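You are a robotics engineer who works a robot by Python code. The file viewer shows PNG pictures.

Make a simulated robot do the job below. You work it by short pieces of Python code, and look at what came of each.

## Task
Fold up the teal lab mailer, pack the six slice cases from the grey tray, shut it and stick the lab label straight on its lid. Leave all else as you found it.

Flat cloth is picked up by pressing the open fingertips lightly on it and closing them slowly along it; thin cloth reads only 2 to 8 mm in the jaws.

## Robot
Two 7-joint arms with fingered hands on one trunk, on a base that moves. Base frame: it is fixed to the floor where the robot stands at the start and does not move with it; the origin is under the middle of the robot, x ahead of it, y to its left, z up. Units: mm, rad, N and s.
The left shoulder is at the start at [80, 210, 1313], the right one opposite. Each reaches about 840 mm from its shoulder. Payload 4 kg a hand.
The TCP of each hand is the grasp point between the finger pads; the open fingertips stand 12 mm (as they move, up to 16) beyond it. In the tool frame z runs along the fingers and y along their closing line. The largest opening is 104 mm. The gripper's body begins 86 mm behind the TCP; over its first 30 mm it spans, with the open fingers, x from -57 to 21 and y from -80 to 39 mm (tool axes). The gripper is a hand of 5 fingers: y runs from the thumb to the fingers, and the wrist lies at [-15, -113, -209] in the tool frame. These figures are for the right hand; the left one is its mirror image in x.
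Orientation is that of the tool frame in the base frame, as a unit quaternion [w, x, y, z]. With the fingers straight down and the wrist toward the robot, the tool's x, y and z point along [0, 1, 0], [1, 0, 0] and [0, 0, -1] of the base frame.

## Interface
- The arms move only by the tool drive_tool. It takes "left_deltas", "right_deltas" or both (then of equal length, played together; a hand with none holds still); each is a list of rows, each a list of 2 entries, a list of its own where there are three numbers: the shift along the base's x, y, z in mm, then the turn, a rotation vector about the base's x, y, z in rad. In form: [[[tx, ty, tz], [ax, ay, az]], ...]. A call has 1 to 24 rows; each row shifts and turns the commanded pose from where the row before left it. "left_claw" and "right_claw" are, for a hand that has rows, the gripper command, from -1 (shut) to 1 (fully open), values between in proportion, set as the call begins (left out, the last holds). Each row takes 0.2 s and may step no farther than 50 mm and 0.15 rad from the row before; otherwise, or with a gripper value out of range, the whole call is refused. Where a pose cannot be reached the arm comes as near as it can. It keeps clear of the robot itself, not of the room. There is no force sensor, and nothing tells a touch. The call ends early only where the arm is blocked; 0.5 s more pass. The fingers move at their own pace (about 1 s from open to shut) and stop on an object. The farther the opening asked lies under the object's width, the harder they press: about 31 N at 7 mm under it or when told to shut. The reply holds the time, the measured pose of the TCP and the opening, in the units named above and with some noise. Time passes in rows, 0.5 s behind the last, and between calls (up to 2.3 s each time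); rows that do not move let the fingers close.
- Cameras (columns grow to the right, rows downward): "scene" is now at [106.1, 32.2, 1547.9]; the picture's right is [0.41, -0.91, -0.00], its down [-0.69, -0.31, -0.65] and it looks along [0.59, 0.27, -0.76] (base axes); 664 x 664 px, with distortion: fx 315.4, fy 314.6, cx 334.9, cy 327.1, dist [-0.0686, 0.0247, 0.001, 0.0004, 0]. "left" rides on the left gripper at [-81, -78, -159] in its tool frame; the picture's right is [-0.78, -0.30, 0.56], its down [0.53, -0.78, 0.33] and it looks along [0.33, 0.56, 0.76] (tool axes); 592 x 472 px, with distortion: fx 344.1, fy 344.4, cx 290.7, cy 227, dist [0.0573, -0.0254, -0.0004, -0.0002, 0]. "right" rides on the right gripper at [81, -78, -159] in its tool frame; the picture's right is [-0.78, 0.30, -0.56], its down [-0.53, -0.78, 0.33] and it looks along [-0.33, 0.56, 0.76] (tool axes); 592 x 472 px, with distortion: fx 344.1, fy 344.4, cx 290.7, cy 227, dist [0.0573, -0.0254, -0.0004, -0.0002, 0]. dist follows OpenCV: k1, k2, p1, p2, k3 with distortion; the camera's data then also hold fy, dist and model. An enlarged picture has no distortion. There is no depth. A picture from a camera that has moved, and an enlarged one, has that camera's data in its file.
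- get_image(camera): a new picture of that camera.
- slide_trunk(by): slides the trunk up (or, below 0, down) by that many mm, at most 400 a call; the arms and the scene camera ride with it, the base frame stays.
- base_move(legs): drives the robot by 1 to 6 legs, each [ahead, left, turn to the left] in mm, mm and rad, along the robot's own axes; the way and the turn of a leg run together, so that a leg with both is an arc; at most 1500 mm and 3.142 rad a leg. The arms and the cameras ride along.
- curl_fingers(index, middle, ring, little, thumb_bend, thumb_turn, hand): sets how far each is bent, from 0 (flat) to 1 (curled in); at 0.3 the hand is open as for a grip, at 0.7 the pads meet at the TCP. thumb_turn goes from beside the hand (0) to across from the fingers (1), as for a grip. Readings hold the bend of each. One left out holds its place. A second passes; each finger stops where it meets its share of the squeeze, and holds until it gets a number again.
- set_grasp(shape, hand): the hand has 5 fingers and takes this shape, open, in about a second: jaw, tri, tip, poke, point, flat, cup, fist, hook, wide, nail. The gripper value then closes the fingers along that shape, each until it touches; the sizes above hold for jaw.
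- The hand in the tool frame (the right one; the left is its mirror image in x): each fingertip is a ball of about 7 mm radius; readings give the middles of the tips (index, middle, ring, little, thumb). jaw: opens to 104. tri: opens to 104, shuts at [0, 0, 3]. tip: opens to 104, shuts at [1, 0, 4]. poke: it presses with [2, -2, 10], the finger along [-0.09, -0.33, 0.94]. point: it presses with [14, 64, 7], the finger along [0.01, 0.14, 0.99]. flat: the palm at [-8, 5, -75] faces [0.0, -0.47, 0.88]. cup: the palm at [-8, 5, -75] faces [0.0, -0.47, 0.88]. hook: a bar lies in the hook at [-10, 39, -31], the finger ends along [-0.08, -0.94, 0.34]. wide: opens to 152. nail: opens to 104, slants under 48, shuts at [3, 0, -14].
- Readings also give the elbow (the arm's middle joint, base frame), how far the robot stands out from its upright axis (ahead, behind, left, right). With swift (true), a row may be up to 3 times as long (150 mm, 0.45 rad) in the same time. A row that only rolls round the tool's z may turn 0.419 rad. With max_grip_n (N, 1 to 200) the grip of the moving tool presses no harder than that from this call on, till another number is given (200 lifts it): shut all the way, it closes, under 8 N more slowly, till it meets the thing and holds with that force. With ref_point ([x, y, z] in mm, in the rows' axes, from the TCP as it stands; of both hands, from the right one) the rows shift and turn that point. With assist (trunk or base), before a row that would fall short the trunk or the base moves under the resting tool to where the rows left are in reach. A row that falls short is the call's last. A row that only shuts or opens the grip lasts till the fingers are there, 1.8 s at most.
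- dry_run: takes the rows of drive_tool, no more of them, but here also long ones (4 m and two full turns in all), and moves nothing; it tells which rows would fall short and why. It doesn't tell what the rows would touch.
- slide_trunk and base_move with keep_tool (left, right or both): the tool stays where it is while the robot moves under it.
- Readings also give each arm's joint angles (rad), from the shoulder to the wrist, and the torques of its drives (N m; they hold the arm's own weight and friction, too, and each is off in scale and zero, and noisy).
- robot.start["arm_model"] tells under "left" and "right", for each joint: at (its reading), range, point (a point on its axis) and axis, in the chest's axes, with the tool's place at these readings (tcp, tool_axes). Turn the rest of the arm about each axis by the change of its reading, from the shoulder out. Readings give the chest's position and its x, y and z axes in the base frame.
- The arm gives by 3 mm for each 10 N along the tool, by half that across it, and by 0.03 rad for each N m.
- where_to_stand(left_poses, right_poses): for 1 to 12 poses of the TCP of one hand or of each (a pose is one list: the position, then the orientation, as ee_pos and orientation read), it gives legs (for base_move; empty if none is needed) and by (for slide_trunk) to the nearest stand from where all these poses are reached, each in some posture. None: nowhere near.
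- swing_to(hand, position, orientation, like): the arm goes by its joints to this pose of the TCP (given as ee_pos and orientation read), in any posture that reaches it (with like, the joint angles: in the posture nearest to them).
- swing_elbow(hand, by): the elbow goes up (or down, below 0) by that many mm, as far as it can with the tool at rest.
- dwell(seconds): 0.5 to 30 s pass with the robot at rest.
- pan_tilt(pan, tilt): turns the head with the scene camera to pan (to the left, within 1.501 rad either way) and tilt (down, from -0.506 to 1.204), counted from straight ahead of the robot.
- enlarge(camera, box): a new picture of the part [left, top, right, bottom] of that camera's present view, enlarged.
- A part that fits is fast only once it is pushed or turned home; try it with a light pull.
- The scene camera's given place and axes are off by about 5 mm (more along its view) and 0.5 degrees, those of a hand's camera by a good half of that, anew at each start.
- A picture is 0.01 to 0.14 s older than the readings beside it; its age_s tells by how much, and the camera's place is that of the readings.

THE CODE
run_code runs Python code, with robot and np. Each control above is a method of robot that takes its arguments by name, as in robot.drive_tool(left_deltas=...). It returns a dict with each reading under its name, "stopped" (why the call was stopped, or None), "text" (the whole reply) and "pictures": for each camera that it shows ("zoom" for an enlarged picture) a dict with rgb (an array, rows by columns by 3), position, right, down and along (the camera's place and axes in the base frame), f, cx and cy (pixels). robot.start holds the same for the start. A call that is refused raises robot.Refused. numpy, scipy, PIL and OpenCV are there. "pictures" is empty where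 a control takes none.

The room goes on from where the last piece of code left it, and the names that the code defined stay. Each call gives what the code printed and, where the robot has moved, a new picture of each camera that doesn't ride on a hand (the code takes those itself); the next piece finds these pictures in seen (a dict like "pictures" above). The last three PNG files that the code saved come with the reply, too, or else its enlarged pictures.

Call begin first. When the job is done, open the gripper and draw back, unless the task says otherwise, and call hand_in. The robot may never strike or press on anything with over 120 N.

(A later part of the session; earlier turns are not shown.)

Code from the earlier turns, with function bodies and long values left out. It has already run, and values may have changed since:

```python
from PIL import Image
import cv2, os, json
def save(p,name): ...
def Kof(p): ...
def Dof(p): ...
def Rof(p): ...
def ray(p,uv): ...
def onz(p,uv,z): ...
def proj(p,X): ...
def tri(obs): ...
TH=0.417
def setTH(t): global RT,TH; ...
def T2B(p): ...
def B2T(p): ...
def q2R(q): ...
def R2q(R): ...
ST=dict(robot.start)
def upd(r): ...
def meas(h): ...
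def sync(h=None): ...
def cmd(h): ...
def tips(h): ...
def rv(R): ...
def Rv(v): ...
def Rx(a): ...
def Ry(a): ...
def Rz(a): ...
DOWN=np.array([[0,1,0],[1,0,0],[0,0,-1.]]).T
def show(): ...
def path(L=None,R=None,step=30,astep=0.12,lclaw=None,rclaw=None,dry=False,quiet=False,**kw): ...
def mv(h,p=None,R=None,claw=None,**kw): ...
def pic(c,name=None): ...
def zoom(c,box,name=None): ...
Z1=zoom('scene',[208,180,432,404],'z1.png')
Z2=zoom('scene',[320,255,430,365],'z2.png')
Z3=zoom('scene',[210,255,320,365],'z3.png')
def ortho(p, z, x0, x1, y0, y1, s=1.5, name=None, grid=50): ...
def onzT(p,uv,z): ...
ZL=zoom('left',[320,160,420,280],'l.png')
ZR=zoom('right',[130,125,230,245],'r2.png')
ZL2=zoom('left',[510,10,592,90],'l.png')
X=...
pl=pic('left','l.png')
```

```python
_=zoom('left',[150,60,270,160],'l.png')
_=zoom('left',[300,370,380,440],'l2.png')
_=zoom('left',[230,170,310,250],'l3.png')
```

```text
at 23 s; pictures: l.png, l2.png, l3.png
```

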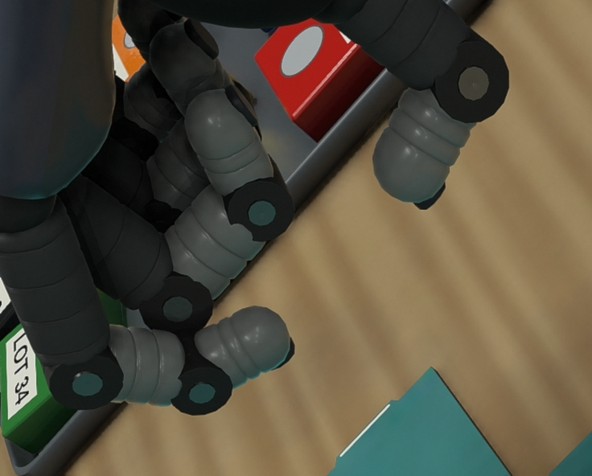

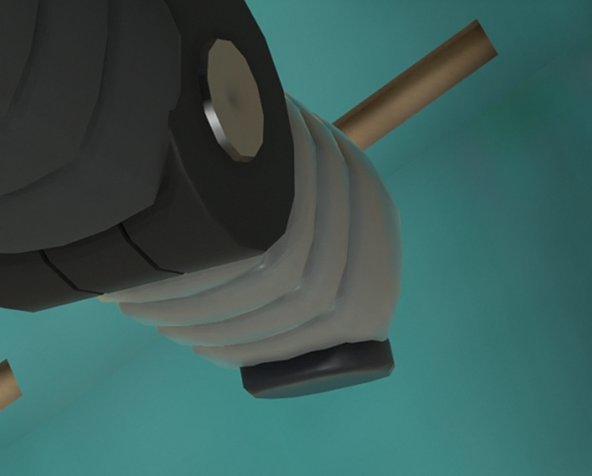

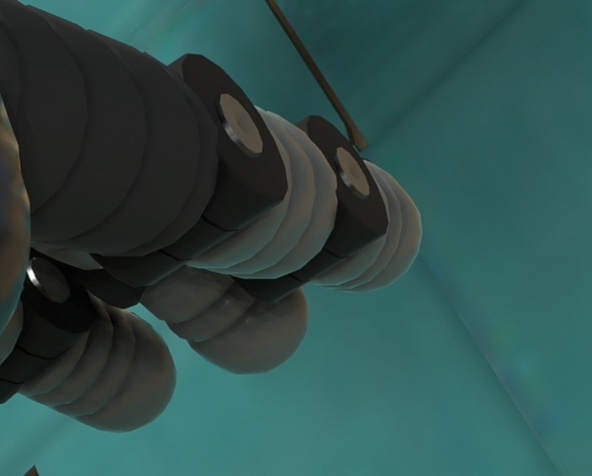

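```python
from scipy import ndimage as ndi
SL=np.array([[684,502,850],[766,502,850],[684,276,850],[766,276,850.]])
def tealmask(rgb):
    a=np.asarray(rgb).astype(float)
    return (a[...,1]-a[...,0])/(a.sum(-1)+30)>0.08
def findslots(c):
    p0=pic(c); H,W=p0['rgb'].shape[:2]; out=[]
    for i,s in enumerate(SL):
        uv=proj(p0,T2B(s))[0]
        d=np.linalg.norm(T2B(s)-p0['position']); hw=max(26*p0['f']/d,18)
        if (T2B(s)-p0['position'])@p0['along']<0.55*d: continue
        if not(hw<uv[0]<W-hw and hw<uv[1]<H-hw): continue
        z=zoom(c,[uv[0]-hw,uv[1]-hw,uv[0]+hw,uv[1]+hw])
        m=~tealmask(cv2.GaussianBlur(np.asarray(z['rgb']).astype(np.uint8),(0,0),1.2))
        lab,n=ndi.label(m); best=None
        for k in range(1,n+1):
            ys,xs=np.nonzero(lab==k)
            if len(xs)<150 or xs.min()==0 or ys.min()==0 or xs.max()==m.shape[1]-1 or ys.max()==m.shape[0]-1: continue
            # metric centroid on plane
            D=np.stack([(xs-z['cx'])/z['f'],(ys-z['cy'])/z['f'],np.ones(len(xs))],1)@Rof(z)
            P=B2T(z['position']+D*((850-z['position'][2])/D[:,2])[:,None])
            ext=np.percentile(P,99.5,axis=0)-np.percentile(P,0.5,axis=0)
            if 26<ext[0]<37 and 3<ext[1]<9:
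                ctr=(np.percentile(P,99,axis=0)+np.percentile(P,1,axis=0))/2
                best=(ctr,ext)
        if best is not None:
            cc=Rof(z)@(T2B(best[0])-z['position'])
            out.append(dict(cam=c,i=i,xy=cc[:2]/cc[2],pos=np.array(z['position']),R=Rof(z)))
            print(c,i,best[0].round(1),best[1].round(1))
    return out
OBS=[]
OBS+=findslots('left');OBS+=findslots('right');OBS+=findslots('scene')
for L_,R_ in [(([640,470,1000],Rz(-50)@DOWN),([600,200,1000],Rz(30)@DOWN)),
              (([600,520,960],Rz(-20)@DOWN),([640,260,1040],Rz(70)@DOWN)),
              (([680,600,1000],Rz(-110)@DOWN),([680,180,1000],Rz(100)@DOWN))]:
    path(L=[L_],R=[R_])
    OBS+=findslots('left');OBS+=findslots('right')
OBS+=findslots('scene')
```

```text
left 1 [765.  500.7 850. ] [33.  5.  0.]
right 2 [687.  279.2 850. ] [34.3  5.3  0. ]
right 3 [774.3 278.8 850. ] [34.4  5.3  0. ]
scene 0 [685.1 502.3 850. ] [31.9  4.7  0. ]
scene 2 [684.4 275.9 850. ] [32.   4.8  0. ]
left pos [ 638.6  470.2 1000.6] err [-1.4  0.2  0.6] rot err [-0.008 -0.003  0.   ] w 103.9 q [ 0.72  0.74 -1.02  1.59  0.94 -1.35 -0.42]
right pos [ 598.7  201.6 1001.4] err [-1.3  1.6  1.4] rot err [-0.004 -0.002 -0.002] w 36.6 q [ 0.9   0.54 -1.12  1.9   0.58 -1.44 -0.04]
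left 0 [681.1 504.  850. ] [32.7  4.8  0. ]
left 2 [679.6 272.7 850. ] [32.6  4.8  0. ]
left 3 [763.1 272.6 850. ] [32.5  4.8  0. ]
right 2 [687.8 284.3 850. ] [34.2  5.3  0. ]
right 3 [774.7 284.  850. ] [34.3  5.3  0. ]
left pos [600.2 519.9 959.7] err [ 0.2 -0.1 -0.3] rot err [-0.003  0.003  0.004] w 103.9 q [ 0.99  0.39 -1.13  1.84  0.44 -1.34 -0.08]
right pos [ 639.5  260.4 1041.3] err [-0.5  0.4  1.3] rot err [0.    0.    0.001] w 36.6 q [ 0.58  0.91 -0.97  1.5   1.18 -1.45 -0.61]
left 0 [682.5 503.4 850. ] [32.6  4.9  0. ]
left 2 [681.  271.4 850. ] [32.6  4.9  0. ]
right 0 [683.5 521.8 850. ] [33.8  5.2  0. ]
right 1 [769.5 521.6 850. ] [33.9  5.2  0. ]
right 2 [682.1 284.2 850. ] [33.7  5.3  0. ]
left pos [681.8 598.9 999.9] err [ 1.8 -1.1 -0.1] rot err [-0.003  0.003 -0.001] w 103.9 q [ 0.51  1.21 -0.97  0.59  1.5  -1.81 -1.89]
right pos [ 678.4  181.1 1000.1] err [-1.6  1.1  0.1] rot err [ 0.004 -0.002 -0.005] w 36.6 q [ 0.52  1.07 -0.94  0.94  1.45 -1.64 -1.46]
left 0 [677.4 497.8 850. ] [32.6  5.   0. ]
scene 0 [685.1 502.3 850. ] [32.   4.7  0. ]
scene 1 [767.2 502.  850. ] [32.   4.7  0. ]
scene 2 [684.3 275.9 850. ] [31.9  4.9  0. ]
scene 3 [766.6 275.6 850. ] [31.9  4.7  0. ]
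at 30 s; pictures: scene, 088_zoom.png, 089_zoom.png, 090_zoom.png
```

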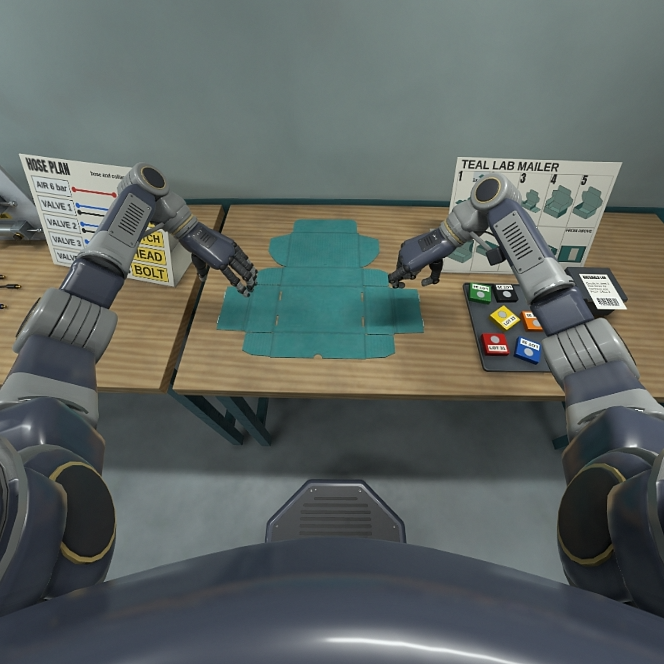

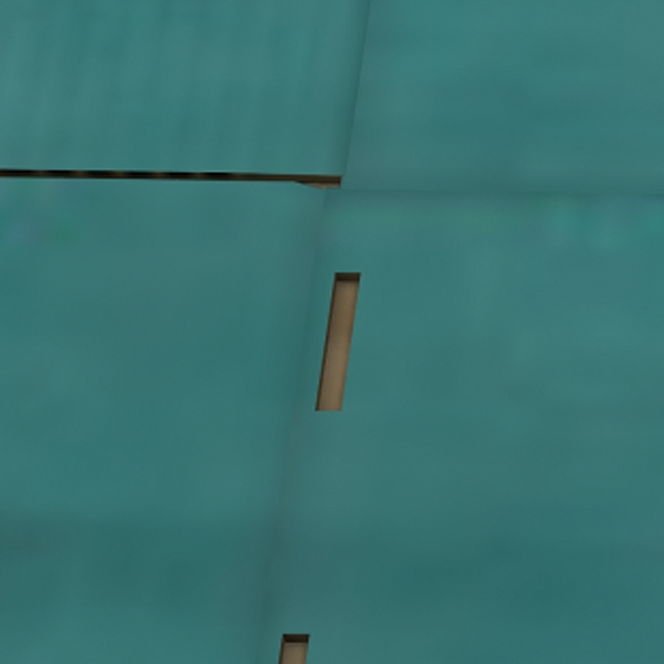

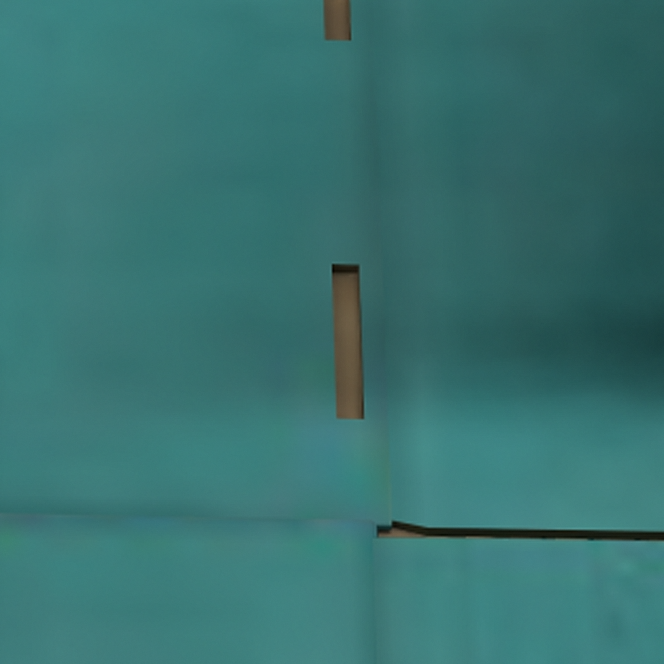

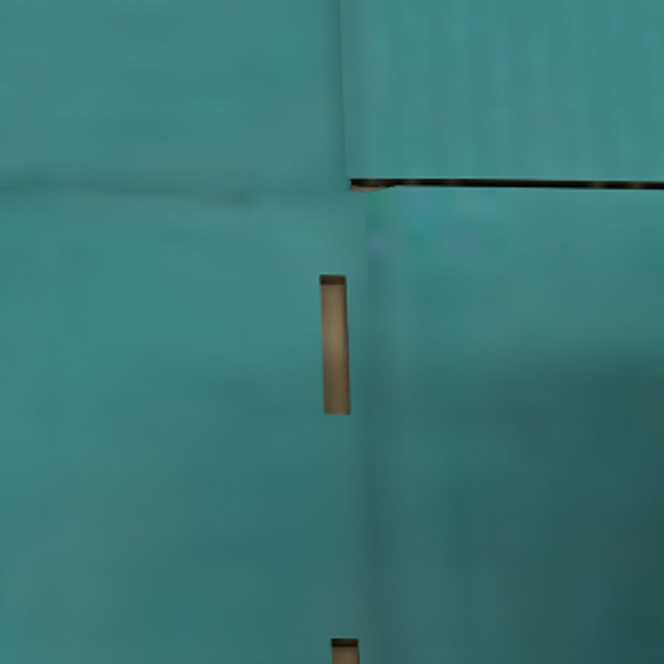

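```python
import io,contextlib
def tiny(): Image.fromarray(np.zeros((8,8,3),np.uint8)).save('t.png')
with contextlib.redirect_stdout(io.StringIO()):
  for L_,R_ in [(([700,520,930],Rz(-80)@DOWN),([700,250,930],Rz(80)@DOWN)),
              (([660,540,1080],Rz(-60)@DOWN),([660,220,1080],Rz(60)@DOWN)),
              (([560,520,980],Rz(-20)@Ry(-20)@DOWN),([560,220,980],Rz(20)@Ry(-20)@DOWN)),
              (([690,530,920],Rz(0)@DOWN),([690,230,920],Rz(0)@DOWN)),
              (([720,530,1050],Rz(-10)@Ry(15)@DOWN),([720,220,1050],Rz(10)@Ry(15)@DOWN)),
              (([600,620,1000],Rz(-40)@Ry(-15)@DOWN),([600,140,1000],Rz(40)@Ry(-15)@DOWN))]:
    path(L=[L_],R=[R_])
    OBS+=findslots('left');OBS+=findslots('right')
  OBS+=findslots('scene')
  for pt in [(0.4,1.15),(-0.4,0.7)]:
    upd(robot.pan_tilt(pan=pt[0],tilt=pt[1])); OBS+=findslots('scene')
  upd(robot.pan_tilt(pan=0,tilt=1.0))
show()
from scipy.optimize import least_squares
CAMS=['left','right','scene']
def unpack(x):
    c=x[:3];a=x[3];l=x[4];w=x[5]
    P=np.array([[-l,w,0],[l,w,0],[-l,-w,0],[l,-w,0]])/2@Rz(a).T+c
    return P,{k:x[6+6*i:12+6*i] for i,k in enumerate(CAMS)}
def res(x):
    P,C=unpack(x);r=[]
    for o in OBS:
        d=C[o['cam']]
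        cc=Rv(d[3:])@(o['R']@(T2B(P[o['i']])-o['pos'])-d[:3])
        r+=list((cc[:2]/cc[2]-o['xy'])*cc[2]/0.8)
    for k in CAMS:
        r+=list(C[k][:3]/np.array([4,4,10]))+list(C[k][3:]/0.008)
    return np.array(r)
sol=least_squares(res,np.r_[725,389,850,0,82,226,np.zeros(18)],loss='soft_l1')
P_,CAL=unpack(sol.x);print(sol.x[:6],CAL,len(OBS),[sum(o['cam']==k for o in OBS) for k in CAMS])
rr=res(sol.x)[:2*len(OBS)]*0.8;print(np.abs(rr).max(),rr.std());print(np.sqrt(np.diag(np.linalg.inv(sol.jac.T@sol.jac))))
tiny()
```

```text
left pos [602.1 620.  998.9] err [ 2.1 -0.  -1.1] rot err [ 0.002 -0.     0.002] w 103.9 q [ 1.18  0.44 -0.8   1.69  1.07 -1.43 -0.89]
right pos [ 599.5  140.5 1000.9] err [-0.5  0.5  0.9] rot err [ 0.    -0.004  0.   ] w 37.3 q [ 1.14  0.3  -0.89  1.86  0.9  -1.38 -0.75]
[716.929 390.99  863.839  -0.118  81.021 223.386] {'left': array([-2.123, -1.035, -1.995, -0.001,  0.003,  0.004]), 'right': array([0.344, 3.318, 4.459, 0.002, 0.005, 0.005]), 'scene': array([-0.843, -1.138, -6.376,  0.001,  0.002,  0.001])} 64 [25, 21, 18]
1.4069235173469912 0.48137741277662116
[0.349 0.355 1.099 0.09  0.305 0.349 1.135 1.004 1.115 0.002 0.003 0.002 1.307 1.262 1.693 0.003 0.003 0.003 2.467 2.516 1.008 0.003 0.003 0.001]
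at 48 s; pictures: scene, t.png
```

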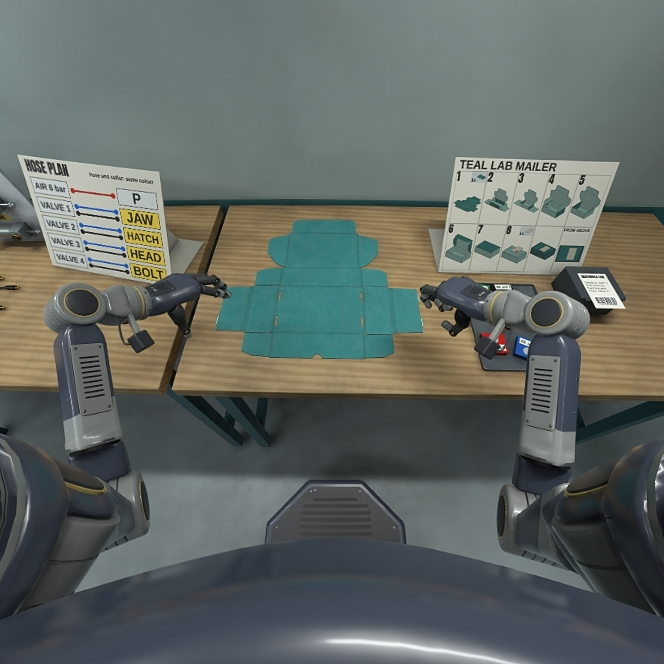

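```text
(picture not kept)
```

```python
def fix(p,c):
    if p.get('fixed'): return p
    p=dict(p);d=CAL[c];R=Rof(p)
    p['position']=np.array(p['position'])+R.T@d[:3]; R=Rv(d[3:])@R
    p['right'],p['down'],p['along']=R;p['fixed']=True;return p
def pic(c,name=None):
    p=fix(robot.get_image(camera=c)['pictures'][c],c)
    if name: save(p,name)
    return p
def zoom(c,box,name=None):
    p=fix(robot.enlarge(camera=c,box=[int(b) for b in box])['pictures']['zoom'],c)
    if name: save(p,name)
    return p
def projT(p,X): return proj(p,T2B(X))
def triT(obs):
    X,e=tri(obs);return B2T(X).round(1),np.round(e,1)
LAST={}
def look(c,X,r,name=None):
    p=pic(c);LAST[c]=p;uv=projT(p,X)[0];d=np.linalg.norm(T2B(X)-p['position']);hw=r*p['f']/d
    H,W=p['rgb'].shape[:2];hh=hw*H/W
    return zoom(c,[max(0,uv[0]-hw),max(0,uv[1]-hh),min(W,uv[0]+hw),min(H,uv[1]+hh)],name)
ZT=863.8
Z1f=fix(Z1,'scene');Z2f=fix(Z2,'scene');Z3f=fix(Z3,'scene')
_=ortho(Z2f,ZT,550,890,100,400,3,'o.png',grid=20)
Z4=look('scene',[970,390,ZT],200)
_=ortho(Z4,ZT,840,1100,200,580,2.6,'o2.png',grid=20)
for n,uv in dict(frontL=(189,523),frontR=(467,528),baseFL=(198,451),baseFR=(464,456),baseBL=(219,316),baseBR=(460,319),backL=(226,262),backR=(457,264),lidL=(249,161),lidR=(446,164),flapL=(262,122),flapR=(437,125),edgeL=(0,621),edgeR=(663,632),farL=(70,76),farR=(663,82)).items():
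    print(n,onzT(Z1f,uv,ZT).round(1))
```

```text
frontL [569.3 506.5 863.8]
frontR [568.8 274.9 863.8]
baseFL [639.8 507.7 863.8]
baseFR [638.8 275.1 863.8]
baseBL [793.1 506.5 863.8]
baseBR [793.5 274.  863.8]
backL [863.7 507.3 863.8]
backR [865.  274.8 863.8]
lidL [1013.6  498.3  863.8]
lidR [1012.5  282.6  863.8]
flapL [1078.8  489.6  863.8]
flapR [1077.   291.3  863.8]
edgeL [480.8 643.4 863.8]
edgeR [481.2 125.8 863.8]
farL [1157.7  724.   863.8]
farR [1158.3   24.6  863.8]
at 48 s; pictures: o.png, o2.png
```

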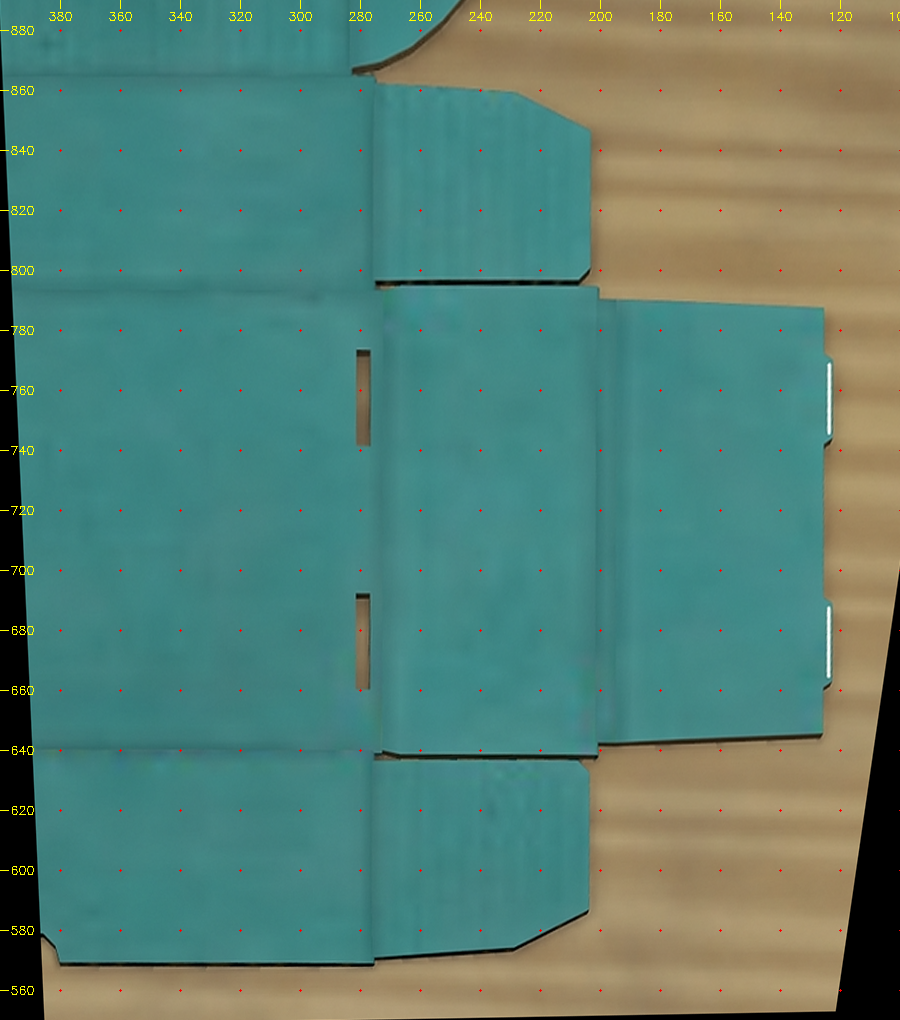

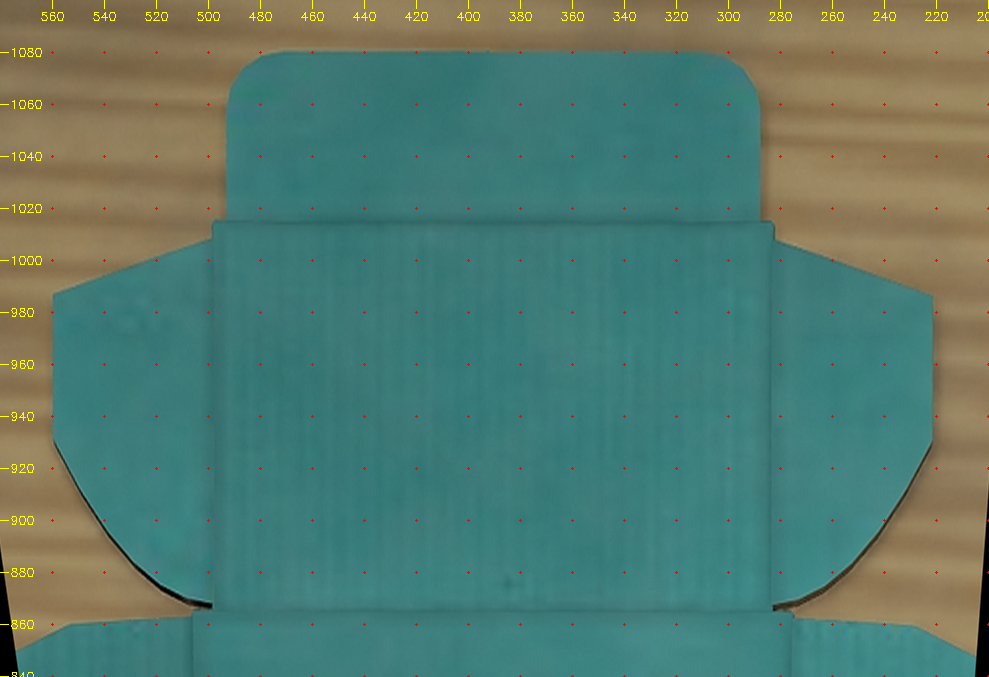

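```python
def planeview(p,O,U,V,u0,u1,v0,v1,s=2,grid=20):
    # table-frame plane; image right=U, down=V
    us=np.arange(u0,u1,1/s);vs=np.arange(v0,v1,1/s)
    Vg,Ug=np.meshgrid(vs,us,indexing='ij')
    P=T2B(np.array(O)+Ug.ravel()[:,None]*np.array(U)+Vg.ravel()[:,None]*np.array(V))
    c=(P-np.array(p['position']))@Rof(p).T
    x=c[:,0]/c[:,2];y=c[:,1]/c[:,2];k1,k2,p1,p2,k3=Dof(p);r2=x*x+y*y;f=1+k1*r2+k2*r2*r2
    xd=x*f+2*p1*x*y+p2*(r2+2*x*x);yd=y*f+p1*(r2+2*y*y)+2*p2*x*y;K=Kof(p)
    im=cv2.remap(np.asarray(p['rgb']).astype(np.uint8),(K[0,0]*xd+K[0,2]).reshape(Ug.shape).astype(np.float32),(K[1,1]*yd+K[1,2]).reshape(Ug.shape).astype(np.float32),cv2.INTER_CUBIC)
    im=(255*(im/255.)**0.7).astype(np.uint8)
    if grid:
        for v in np.arange(np.ceil(v0/grid)*grid,v1,grid):
            r=int(round((v-v0)*s)); cv2.putText(im,str(int(v)),(1,r+4),0,0.35,(255,255,0),1)
            for u in np.arange(np.ceil(u0/grid)*grid,u1,grid): cv2.circle(im,(int(round((u-u0)*s)),r),1,(255,0,0),-1)
        for u in np.arange(np.ceil(u0/grid)*grid,u1,grid):
            cv2.putText(im,str(int(u)),(int(round((u-u0)*s))-10,10),0,0.35,(255,255,0),1)
    return im
Rs=Ry(-25)@np.array([[0,0,1],[1,0,0],[0,1,0.]]).T
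print(np.linalg.det(Rs))
path(L=[([560,680,1080],Rz(-30)@DOWN)],R=[([480,300,1130],Rs)])
ims=[]
def side(lbl):
    p,R=meas('right');z=look('scene',p+R@np.array([0,10,-50]),130)
    im=planeview(z,p+R@np.array([3,0,0]),R[:,1],-np.cross(R[:,0],R[:,1])*-1,-90,120,-150,30,s=2.2)
    cv2.putText(im,lbl,(30,390),0,0.6,(255,255,255),2); ims.append(im); print(lbl,ST['right_bend'],ST['right_fingertips'],ST['right_gripper_width'])
side('nail -0.3')
path(R=[(None,None)],rclaw=-0.1,quiet=True);side('nail -0.1')
path(R=[(None,None)],rclaw=-0.7,quiet=True);side('nail -0.7')
upd(robot.set_grasp(shape='jaw',hand='right'));side('jaw')
path(R=[(None,None)],rclaw=-0.8,quiet=True);side('jaw -0.8')
upd(robot.set_grasp(shape='poke',hand='right'));side('poke')
upd(robot.set_grasp(shape='point',hand='right'));side('point')
upd(robot.set_grasp(shape='flat',hand='right'));side('flat')
upd(robot.set_grasp(shape='hook',hand='right'));side('hook')
Image.fromarray(np.vstack([np.hstack(ims[i*3:i*3+3]) for i in range(3)])).save('m.png')
```

```text
1.0000000000000002
left pos [ 560.   681.4 1082.2] err [-0.   1.4  2.2] rot err [-0.002 -0.001 -0.005] w 103.9 q [ 1.2   0.74 -0.75  1.82  1.05 -1.74 -0.48]
right pos [ 476.   301.6 1130.5] err [-4.   1.6  0.5] rot err [-0.002 -0.    -0.006] w 37.3 q [ 1.26 -0.51 -0.65  1.96  1.53 -1.62 -0.37]
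nail -0.3 [0.66, 0.93, 0.95, 0.96, 0.46, 1.0] [[1.7, 25.7, -14.4], [-8.8, -4.6, -47.3], [-24.9, -7.1, -55.5], [-35.7, -7.9, -62.0], [1.9, -26.1, -14.7]] 37.3
nail -0.1 [0.6, 0.93, 0.95, 0.96, 0.39, 1.0] [[0.5, 31.0, -13.8], [-8.8, -4.6, -47.3], [-24.9, -7.1, -55.5], [-35.7, -7.9, -62.0], [1.7, -30.8, -14.3]] 46.6
nail -0.7 [0.73, 0.93, 0.95, 0.96, 0.5, 1.0] [[2.9, 13.7, -14.1], [-8.8, -4.6, -47.3], [-25.5, -7.3, -56.7], [-37.7, -7.6, -61.8], [3.1, -14.4, -14.7]] 14.4
jaw [0.32, 0.35, 0.34, 0.44, 0.32, 0.97] [[4.8, 56.2, 2.6], [-11.4, 51.7, 4.2], [-28.6, 53.4, 1.5], [-43.2, 44.0, -13.5], [0.1, -58.2, 1.9]] 95.8
jaw -0.8 [0.68, 0.68, 0.66, 0.66, 0.66, 1.0] [[5.8, 10.7, 4.0], [-11.5, 11.2, 3.4], [-27.5, 12.3, -0.2], [-42.4, 14.9, -11.9], [0.7, -8.8, 1.8]] 10.1
poke [0.69, 0.91, 0.91, 0.92, 1.0, 0.93] [[2.3, 3.3, 4.0], [-9.3, -4.0, -44.9], [-24.3, -6.7, -48.3], [-37.5, -9.4, -56.4], [11.1, 1.2, -37.8]] 0.3
point [0.28, 0.97, 0.96, 0.97, 1.0, 0.57] [[13.9, 61.2, 1.6], [-10.1, -7.3, -51.8], [-24.7, -11.2, -57.2], [-38.1, -10.4, -61.9], [19.1, 32.5, -27.0]] 0.3
flat [0.02, 0.03, 0.07, 0.16, 0.33, 0.19] [[12.3, 93.1, -20.2], [-10.8, 102.5, -14.6], [-31.8, 89.2, -16.5], [-56.0, 65.8, -28.1], [42.6, 55.9, -46.7]] 0.3
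hook [0.57, 0.48, 0.56, 0.63, 0.75, 0.13] [[7.8, 34.7, -15.0], [-10.1, 41.1, -6.6], [-27.8, 32.7, -13.7], [-47.0, 23.9, -29.0], [46.3, 50.7, -42.4]] 40.2
at 62 s; pictures: scene, m.png
```

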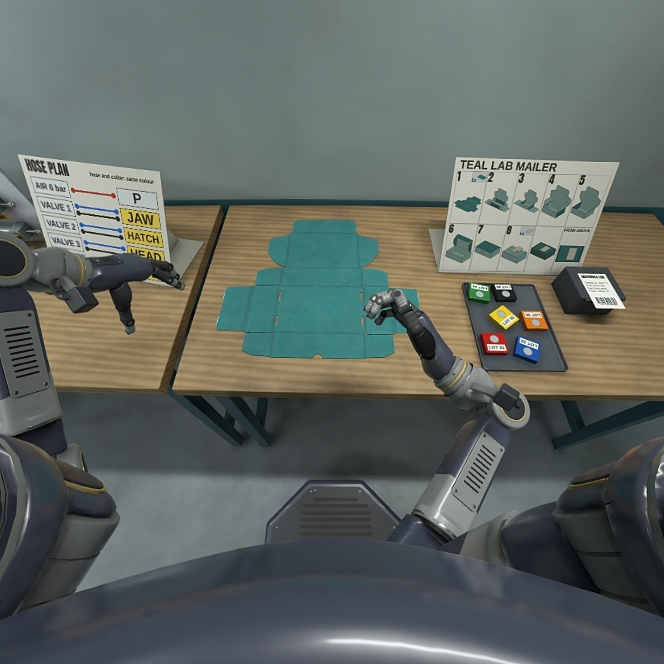

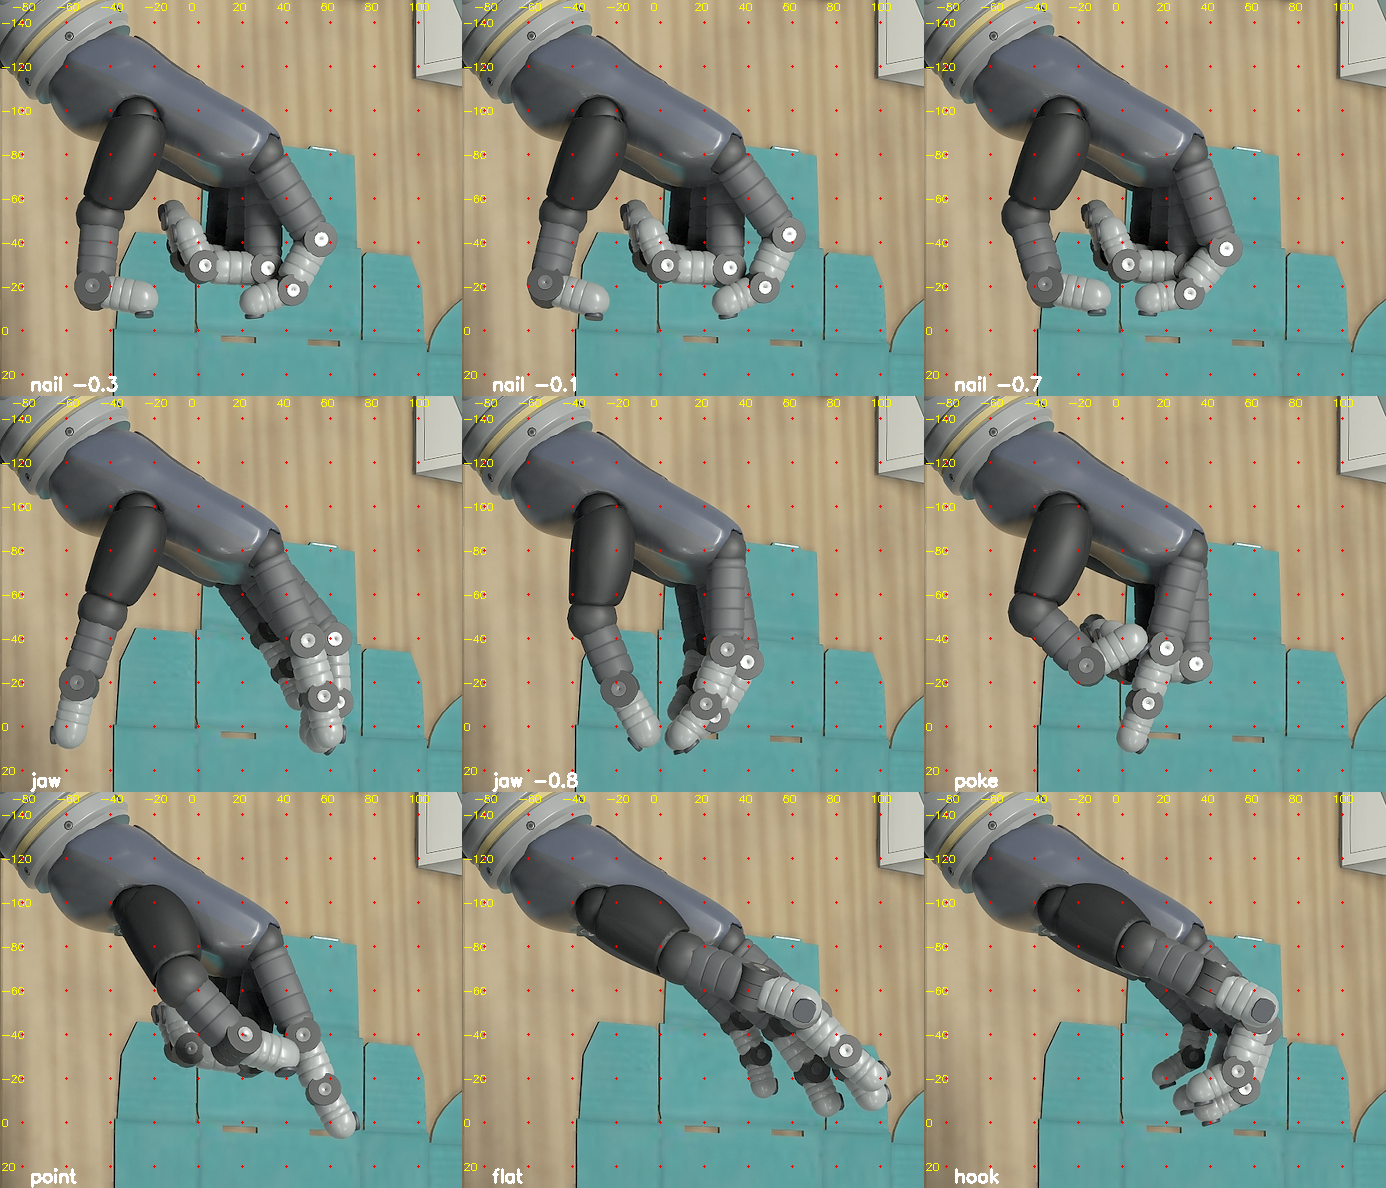

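```python
def settle(h,p,R,**kw):
    mv(h,p,R,quiet=True,**kw); sync(h); mv(h,p,R,quiet=True); sync(h)
def at(P,R,off): return np.array(P,float)-R@np.array(off,float)
def tq(h): return np.array(ST[h+'_joint torques'])
upd(robot.set_grasp(shape='nail',hand='right'))
RL=Rz(-60)@DOWN
path(L=[([740,470,940],RL)],R=[([570,320,960],Ry(-5)@DOWN)],lclaw=-0.8,rclaw=-0.1)
settle('left',[740,470,890],RL)
print(tips('left').round(1))
for z in [882,879,877,875,873,872]:
    mv('left',[740,470,z],RL,quiet=True)
    print(z,meas('left')[0].round(1),tips('left')[:,2].round(1),tq('left'),ST['left_bend'])
```

```text
left pos [742.2 470.6 938.3] err [ 2.2  0.6 -1.7] rot err [-0.     0.008  0.003] w 9.1 q [ 0.38  0.93 -0.85  0.89  1.14 -1.18 -0.91]
right pos [568.6 320.  961.5] err [-1.4  0.   1.5] rot err [-0.005 -0.003  0.   ] w 46.6 q [ 1.39 -0.5  -1.71  1.87 -0.66 -1.17  0.18]
[[740.4 456.7 887.1]
 [755.5 465.5 885.7]
 [769.8 472.8 890.4]
 [783.2 478.9 902. ]
 [733.6 481.9 887. ]]
882 [740.8 467.5 882.6] [879.5 878.  882.6 894.2 879.3] [ 0.15 12.76  2.86  5.41  0.59  0.48  0.18] [0.66, 0.66, 0.66, 0.66, 0.67, 1.0]
879 [742.7 467.5 880.8] [877.7 876.2 880.8 892.4 877.4] [-0.54 12.92  3.25  5.38  0.7   0.47  0.1 ] [0.66, 0.66, 0.66, 0.66, 0.67, 1.0]
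877 [740.1 468.3 877.9] [874.8 873.3 877.9 889.5 874.6] [-0.74 13.63  3.28  4.92  0.69  0.5   0.15] [0.66, 0.66, 0.66, 0.66, 0.67, 1.0]
875 [740.7 469.4 877.7] [874.6 873.1 877.7 889.3 874.4] [-0.66 13.49  3.16  5.16  0.67  0.46  0.09] [0.66, 0.66, 0.66, 0.66, 0.67, 1.0]
873 [741.5 467.7 875.1] [872.  870.5 875.1 886.7 871.8] [-0.02 12.37  2.53  5.26  0.5   0.26  0.19] [0.66, 0.66, 0.66, 0.66, 0.67, 1.0]
872 [741.6 467.5 875. ] [871.9 870.4 875.  886.6 871.7] [-0.85 11.41  2.44  3.9   0.47  0.49  0.05] [0.66, 0.66, 0.66, 0.66, 0.67, 1.0]
at 71 s; pictures: scene
```

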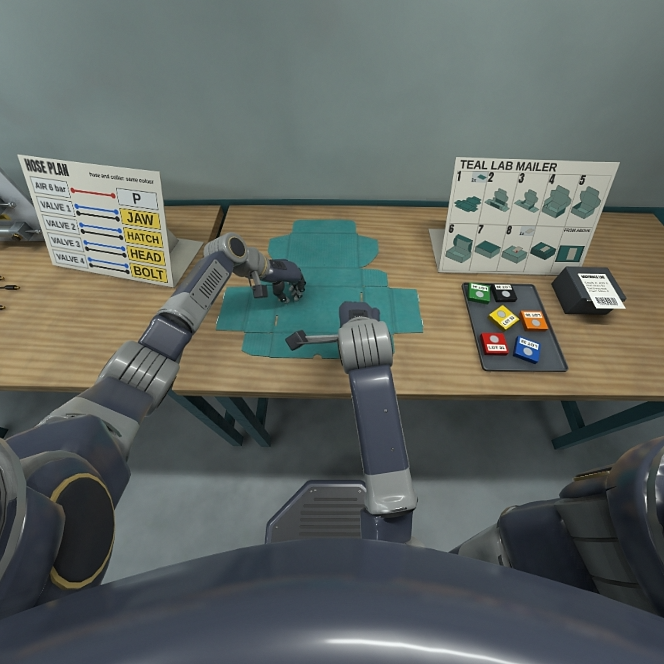

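```python
mv('left',[740,470,870.5],RL,quiet=True);print(meas('left')[0].round(1),tips('left')[:,2].round(1),tq('left'))
print(ST['right_elbow'])
r=upd(robot.swing_elbow(hand='right',by=120));print(r['stopped'],ST['right_elbow']);show()
RR=Ry(-5)@DOWN
th=np.array(ST['right_fingertips'][4]);print(th)
settle('right',at([552,320,890],RR,th),RR)
for z in [878,874,872,871,870,869,868]:
    mv('right',at([552,320,z],RR,th),RR,quiet=True)
    print(z,tips('right')[[0,4]].round(1).tolist(),tq('right'),ST['right_fingertips'][4])
_=look('right',[565,320,865],60,'r.png')
```

```text
[741.8 467.5 874.7] [871.6 870.1 874.7 886.3 871.8] [-1.1  11.03  2.26  3.68  0.36  0.42  0.02]
[41.8, 305.3, 1048.2]
None [-18.6, 414.8, 1162.4]
left pos [741.5 467.3 874.7] err [ 1.5 -2.7  4.2] rot err [ 0.    -0.002  0.004] w 11.1 q [ 0.33  0.88 -0.85  0.74  1.18 -1.05 -1.04]
right pos [567.2 319.6 961.9] err [-2.8 -0.4  1.9] rot err [-0.004 -0.004  0.   ] w 46.6 q [ 1.43 -1.04 -1.33  1.87 -0.79 -0.81 -0.31]
[  1.5 -31.4 -15.1]
878 [[613.2, 317.2, 882.0], [551.4, 317.9, 877.9]] [-1.   -7.18 -4.03  4.37  0.25  0.96  0.07] [1.5, -31.4, -15.1]
874 [[613.3, 318.8, 880.0], [551.6, 319.5, 875.9]] [ 0.03 -7.18 -4.24  4.49  0.22  0.92 -0.03] [1.5, -31.4, -15.1]
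872 [[614.0, 319.4, 875.6], [552.2, 320.1, 871.5]] [-0.47 -7.71 -3.98  4.78  0.18  0.9   0.03] [1.5, -31.4, -15.1]
871 [[614.6, 319.7, 876.1], [552.8, 320.4, 872.0]] [-0.89 -7.18 -3.72  4.91  0.25  0.94  0.02] [1.5, -31.4, -15.1]
870 [[615.4, 318.6, 874.0], [553.6, 319.3, 869.9]] [-0.08 -6.99 -4.07  4.26  0.21  0.89  0.08] [1.5, -31.4, -15.1]
869 [[615.3, 318.2, 873.6], [553.6, 318.8, 869.5]] [-0.77 -7.4  -3.78  4.86  0.13  0.91  0.04] [1.5, -31.4, -15.1]
868 [[615.3, 318.1, 873.7], [553.5, 318.8, 869.6]] [-0.35 -7.71 -3.94  4.79  0.13  0.89  0.06] [1.5, -31.4, -15.1]
at 81 s; pictures: scene, r.png
```

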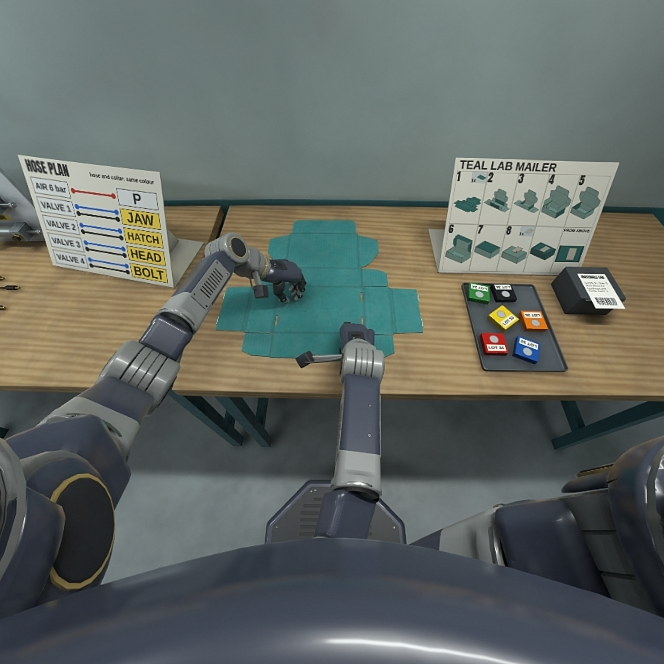

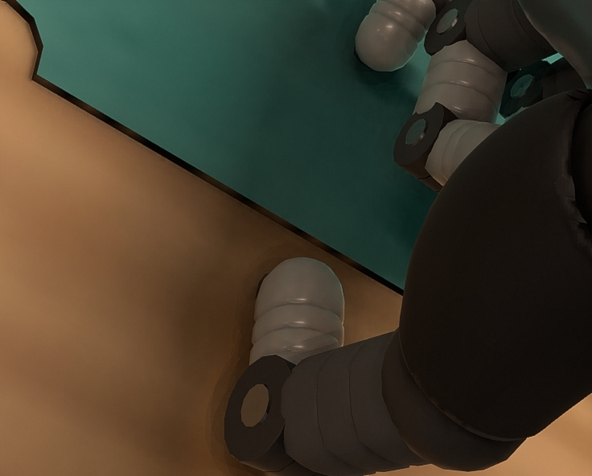

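```python
ims=[]
for x in [560,565,569,573]:
    mv('right',at([x,320,867.5],RR,th),RR,quiet=True,step=3)
    print(x,tips('right')[[0,4]].round(1).tolist(),tq('right'),ST['right_fingertips'][4])
    ims.append(look('right',[570,320,865],45)['rgb'])
Image.fromarray(np.vstack([np.hstack(ims[:2]),np.hstack(ims[2:])])).save('m.png')
```

```text
560 [[621.5, 318.5, 873.0], [559.7, 319.1, 868.8]] [ 0.38 -7.24 -3.56  3.87  0.1   0.73 -0.06] [1.5, -31.4, -15.1]
565 [[627.7, 318.3, 871.8], [565.0, 319.4, 866.0]] [ 0.23 -7.12 -4.11  3.66  0.44  1.21  0.08] [1.9, -32.4, -13.4]
569 [[631.5, 317.5, 872.7], [568.8, 318.6, 866.9]] [-0.08 -7.84 -3.8   3.79  0.41  1.21  0.11] [1.9, -32.4, -13.4]
573 [[634.5, 317.7, 870.5], [573.0, 318.3, 866.5]] [ 0.28 -7.94 -4.44  3.1   0.41  1.33  0.14] [1.4, -31.1, -15.1]
at 84 s; pictures: scene, m.png
```

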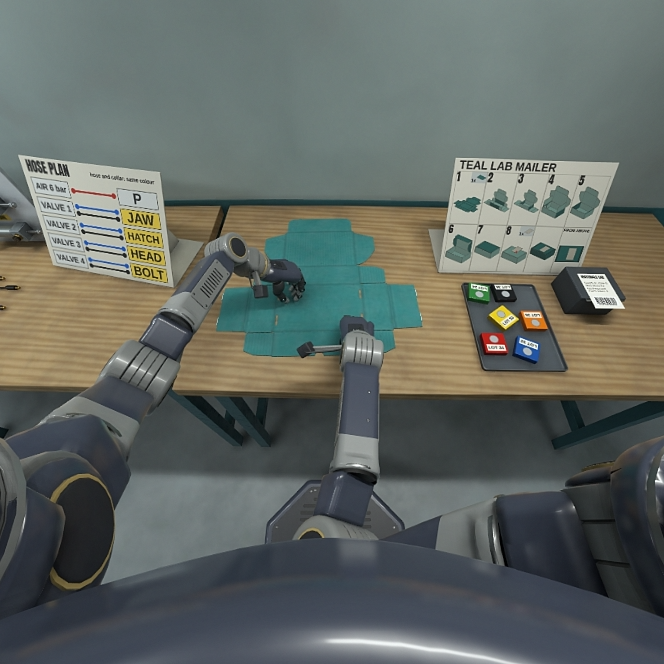

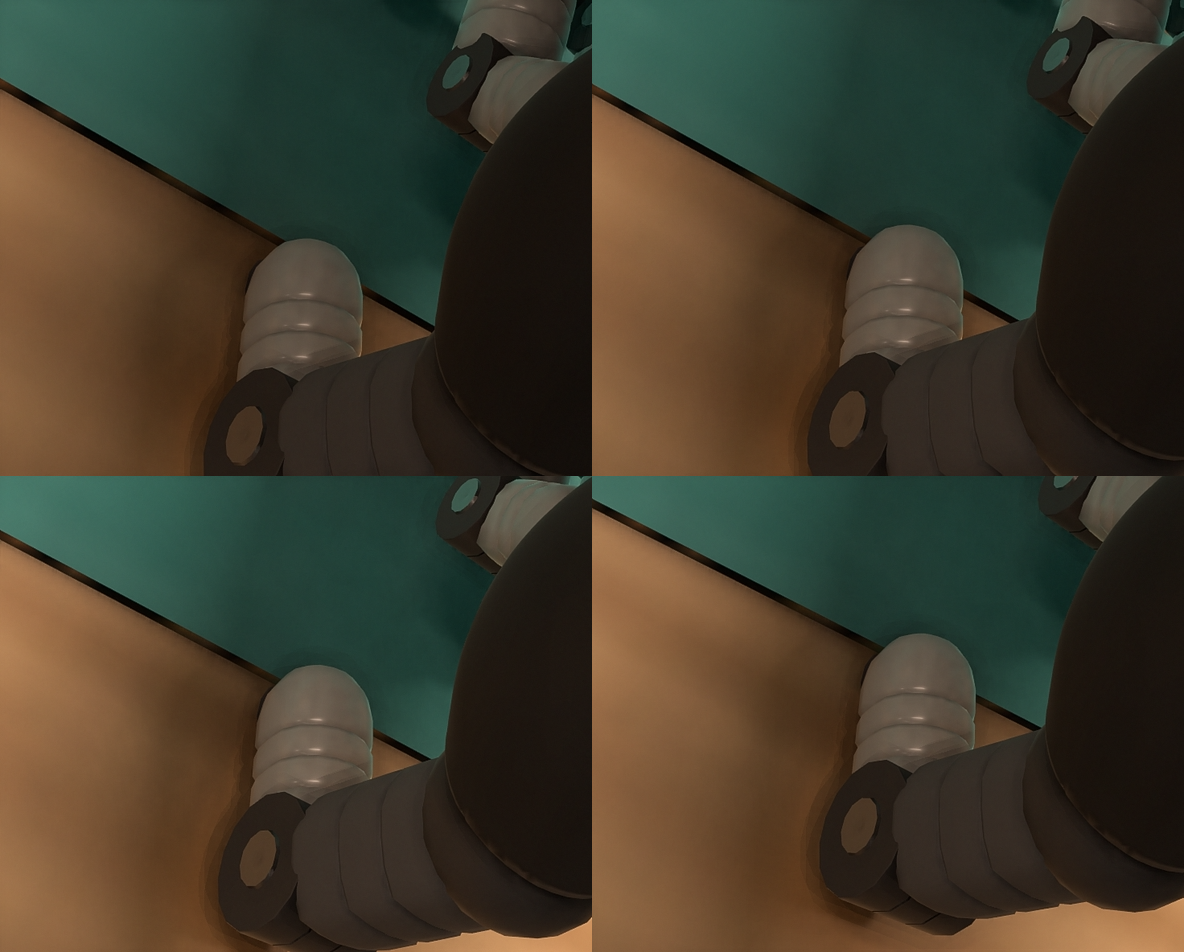

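```python
mv('right',at([560,320,872],RR,th),RR,quiet=True,step=5)
path(L=[([740,470,960],RL)],R=[([590,260,1000],DOWN)],quiet=True)
def swing(h,p,R,like=None):
    a=dict(hand=h,position=T2B(p).tolist(),orientation=R2q(RT@R))
    if like is not None:a['like']=[float(x) for x in like]
    r=upd(robot.swing_to(**a)); 
    if r['stopped']:print(r['stopped'])
    sync(h); return r
swing('right',[600,200,1020],DOWN,like=[0.68,0.5,-1.05,1.98,0.16,-1.63,0.52])
upd(robot.set_grasp(shape='jaw',hand='right'));upd(robot.set_grasp(shape='jaw',hand='left'))
mv('left',[600,600,1020],Rz(-20)@DOWN)
# blank model
def findslots2(guess):
    out={}
    for i,s in enumerate(guess):
        z=look('scene',s,40)
        m=~tealmask(cv2.GaussianBlur(np.asarray(z['rgb']).astype(np.uint8),(0,0),1.2))
        lab,n=ndi.label(m)
        for k in range(1,n+1):
            ys,xs=np.nonzero(lab==k)
            if len(xs)<150 or xs.min()==0 or ys.min()==0 or xs.max()==m.shape[1]-1 or ys.max()==m.shape[0]-1: continue
            D=np.stack([(xs-z['cx'])/z['f'],(ys-z['cy'])/z['f'],np.ones(len(xs))],1)@Rof(z)
            P=B2T(z['position']+D*((ZT-z['position'][2])/D[:,2])[:,None])
            ev=np.sqrt(np.linalg.eigvalsh(np.cov(P[:,:2].T))*12)
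            if 26<ev[1]<37 and 3<ev[0]<8: out[i]=P.mean(0)
    return out
SLB=np.array([[-40.5,111.7,0],[40.5,111.7,0],[-40.5,-111.7,0],[40.5,-111.7,0]])
BOX=[np.array([717,391,ZT]),0.]
def bx(p): return BOX[0]+np.array(p,float)@Rz(BOX[1]).T
def fitbox(A,B):
    A=np.array(A,float)[:,:2];B=np.array(B,float)[:,:2];a=A-A.mean(0);b=B-B.mean(0)
    ang=np.degrees(np.arctan2((a[:,0]*b[:,1]-a[:,1]*b[:,0]).sum(),(a*b).sum()))
    c=B.mean(0)-Rz(ang)[:2,:2]@A.mean(0)
    BOX[0]=np.array([c[0],c[1],ZT]);BOX[1]=ang
    print('box',BOX[0].round(1),round(ang,2),'res',np.abs(A@Rz(ang)[:2,:2].T+c-B).max().round(1))
def locate():
    o=findslots2(bx(SLB));print(list(o))
    if len(o)>=2: fitbox(SLB[list(o)],list(o.values()))
locate();tiny()
```

```text
left pos [ 598.8  597.5 1022.2] err [-1.2 -2.5  2.2] rot err [-0.004 -0.002  0.004] w 103.6 q [ 1.03  0.55 -0.92  1.88  0.67 -1.53 -0.2 ]
right pos [ 601.   200.3 1019.7] err [-0.3  0.   0.2] rot err [ 0.001 -0.002  0.   ] w 98.6 q [ 0.65  0.48 -1.    1.98  0.14 -1.63  0.49]
[0, 1, 2, 3]
box [723.4 392.5 863.8] 2.25 res 0.2
at 95 s; pictures: scene, t.png
```

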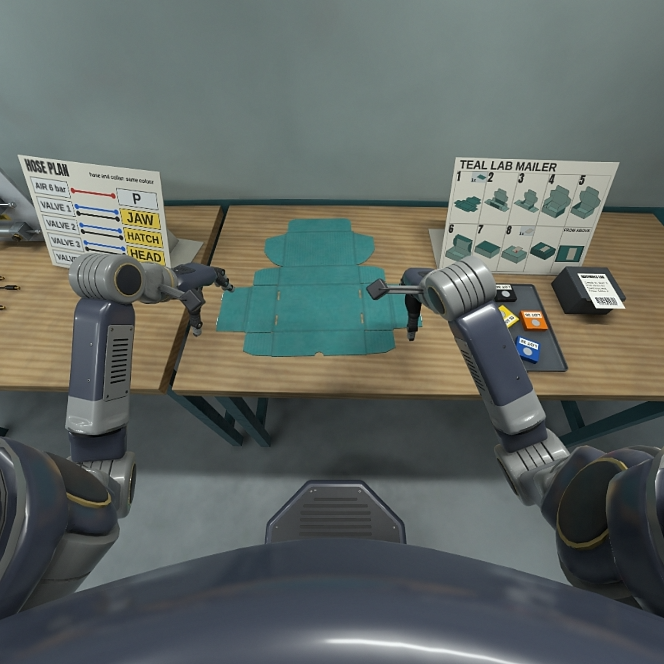

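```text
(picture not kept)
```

```python
def robT():
    x,y,h=ST['robot x, y, heading']; return B2T([x,y,0])[:2],h-TH
def goto(x,y,hd=0,keep=None):
    p,h=robT(); d=Rz(-np.degrees(h))[:2,:2]@(np.array([x,y])-p)
    a=dict(legs=[[float(d[0]),float(d[1]),float(hd-h)]])
    if keep:a['keep_tool']=keep
    r=upd(robot.base_move(**a))
    if r['stopped']:print(r['stopped'])
    for k in('left','right'):
        if not keep or keep not in(k,'both'): sync(k)
    print('robot',robT(),ST['stands out'])
goto(120,391)
RL=Rz(-30)@DOWN;RR=Rz(30)@DOWN
path(L=[([700,520,930],RL)],R=[([700,262,930],RR)],lclaw=-0.8,rclaw=-0.8,quiet=True);sync()
path(L=[([700,520,888],RL)],R=[([700,262,888],RR)],quiet=True);sync()
path(L=[([700,520,872],RL)],R=[([700,262,872],RR)],step=5)
print(tips('left')[:,2],tips('right')[:,2])
path(L=[([578,518,872],RL)],R=[([568,260,872],RR)],step=12)
locate();tiny()
```

```text
robot (array([116.784, 389.466]), 0.0) [560.0, 270.0, 409.0, 365.0]
left pos [700.1 519.5 874.3] err [ 0.1 -0.5  2.3] rot err [-0.005 -0.004  0.002] w 10.4 q [ 0.58  0.59 -0.99  1.25  0.62 -0.96 -0.22]
right pos [700.2 263.5 875.4] err [0.2 1.5 3.4] rot err [-0.001 -0.001  0.002] w 10.4 q [ 0.56  0.61 -1.    1.24  0.62 -0.96 -0.21]
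[870.276 870.337 874.107 886.081 871.126] [871.397 871.429 874.161 887.391 871.891]
left pos [576.8 517.8 874.1] err [-1.2 -0.2  2.1] rot err [-0.007 -0.004  0.002] w 10.7 q [ 1.01  0.06 -1.1   1.71  0.34 -1.14 -0.46]
right pos [568.8 260.7 875.2] err [0.8 0.7 3.2] rot err [-0.001 -0.004 -0.002] w 12.3 q [ 1.04  0.02 -1.1   1.74  0.32 -1.16 -0.5 ]
[1, 2, 3]
box [716.7 391.7 863.8] 1.34 res 0.2
at 104 s; pictures: scene, t.png
```

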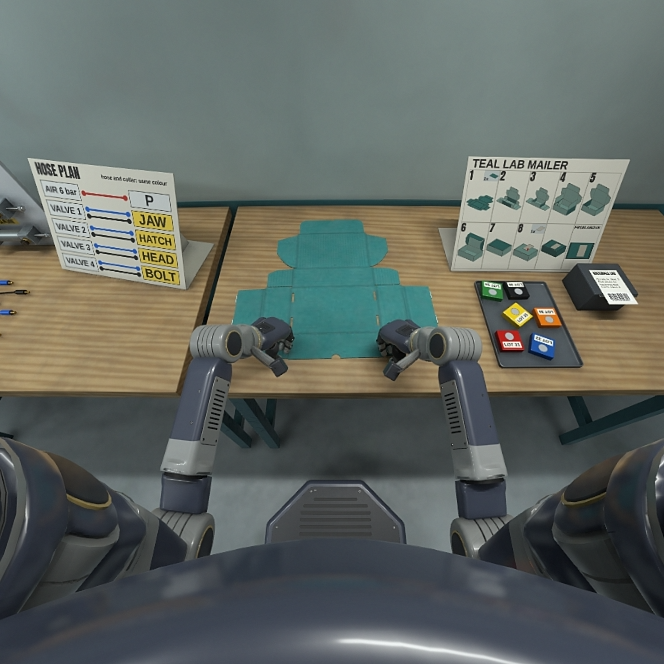

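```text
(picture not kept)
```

```python
path(L=[([600,520,920],RL),([720,520,920],RL)],R=[([600,262,920],RR),([720,262,920],RR)],quiet=True)
path(L=[([720,520,890],RL)],R=[([720,262,890],RR)],lclaw=1,rclaw=1,step=10,quiet=True)
path(L=[([720,520,871],RL)],R=[([720,262,871],RR)],step=5)
print(tips('left')[:,2],tips('right')[:,2])
path(L=[([660,519,871],RL)],R=[([656,261,871],RR)],step=10)
BOX[0][0]-=60
locate();tiny()
```

```text
left pos [718.6 520.  873.5] err [-1.4  0.   2.5] rot err [-0.005 -0.01   0.   ] w 101.7 q [ 0.52  0.64 -0.96  1.16  0.66 -0.92 -0.24]
right pos [719.9 262.1 874.4] err [-0.1  0.1  3.4] rot err [-0.002 -0.006  0.002] w 96.2 q [ 0.5   0.66 -0.98  1.14  0.66 -0.92 -0.22]
[871.166 870.174 874.092 892.951 870.92 ] [871.894 870.877 875.069 894.034 871.678]
left pos [658.4 519.2 873.6] err [-1.6  0.2  2.6] rot err [-0.007 -0.011  0.002] w 103.5 q [ 0.7   0.45 -1.04  1.42  0.53 -1.01 -0.23]
right pos [657.5 262.9 873.8] err [1.5 1.9 2.8] rot err [ 0.002 -0.01  -0.   ] w 96.2 q [ 0.71  0.46 -1.06  1.43  0.53 -1.01 -0.22]
[1, 3]
box [635.7 389.7 863.8] 1.33 res 0.2
at 113 s; pictures: scene, t.png
```

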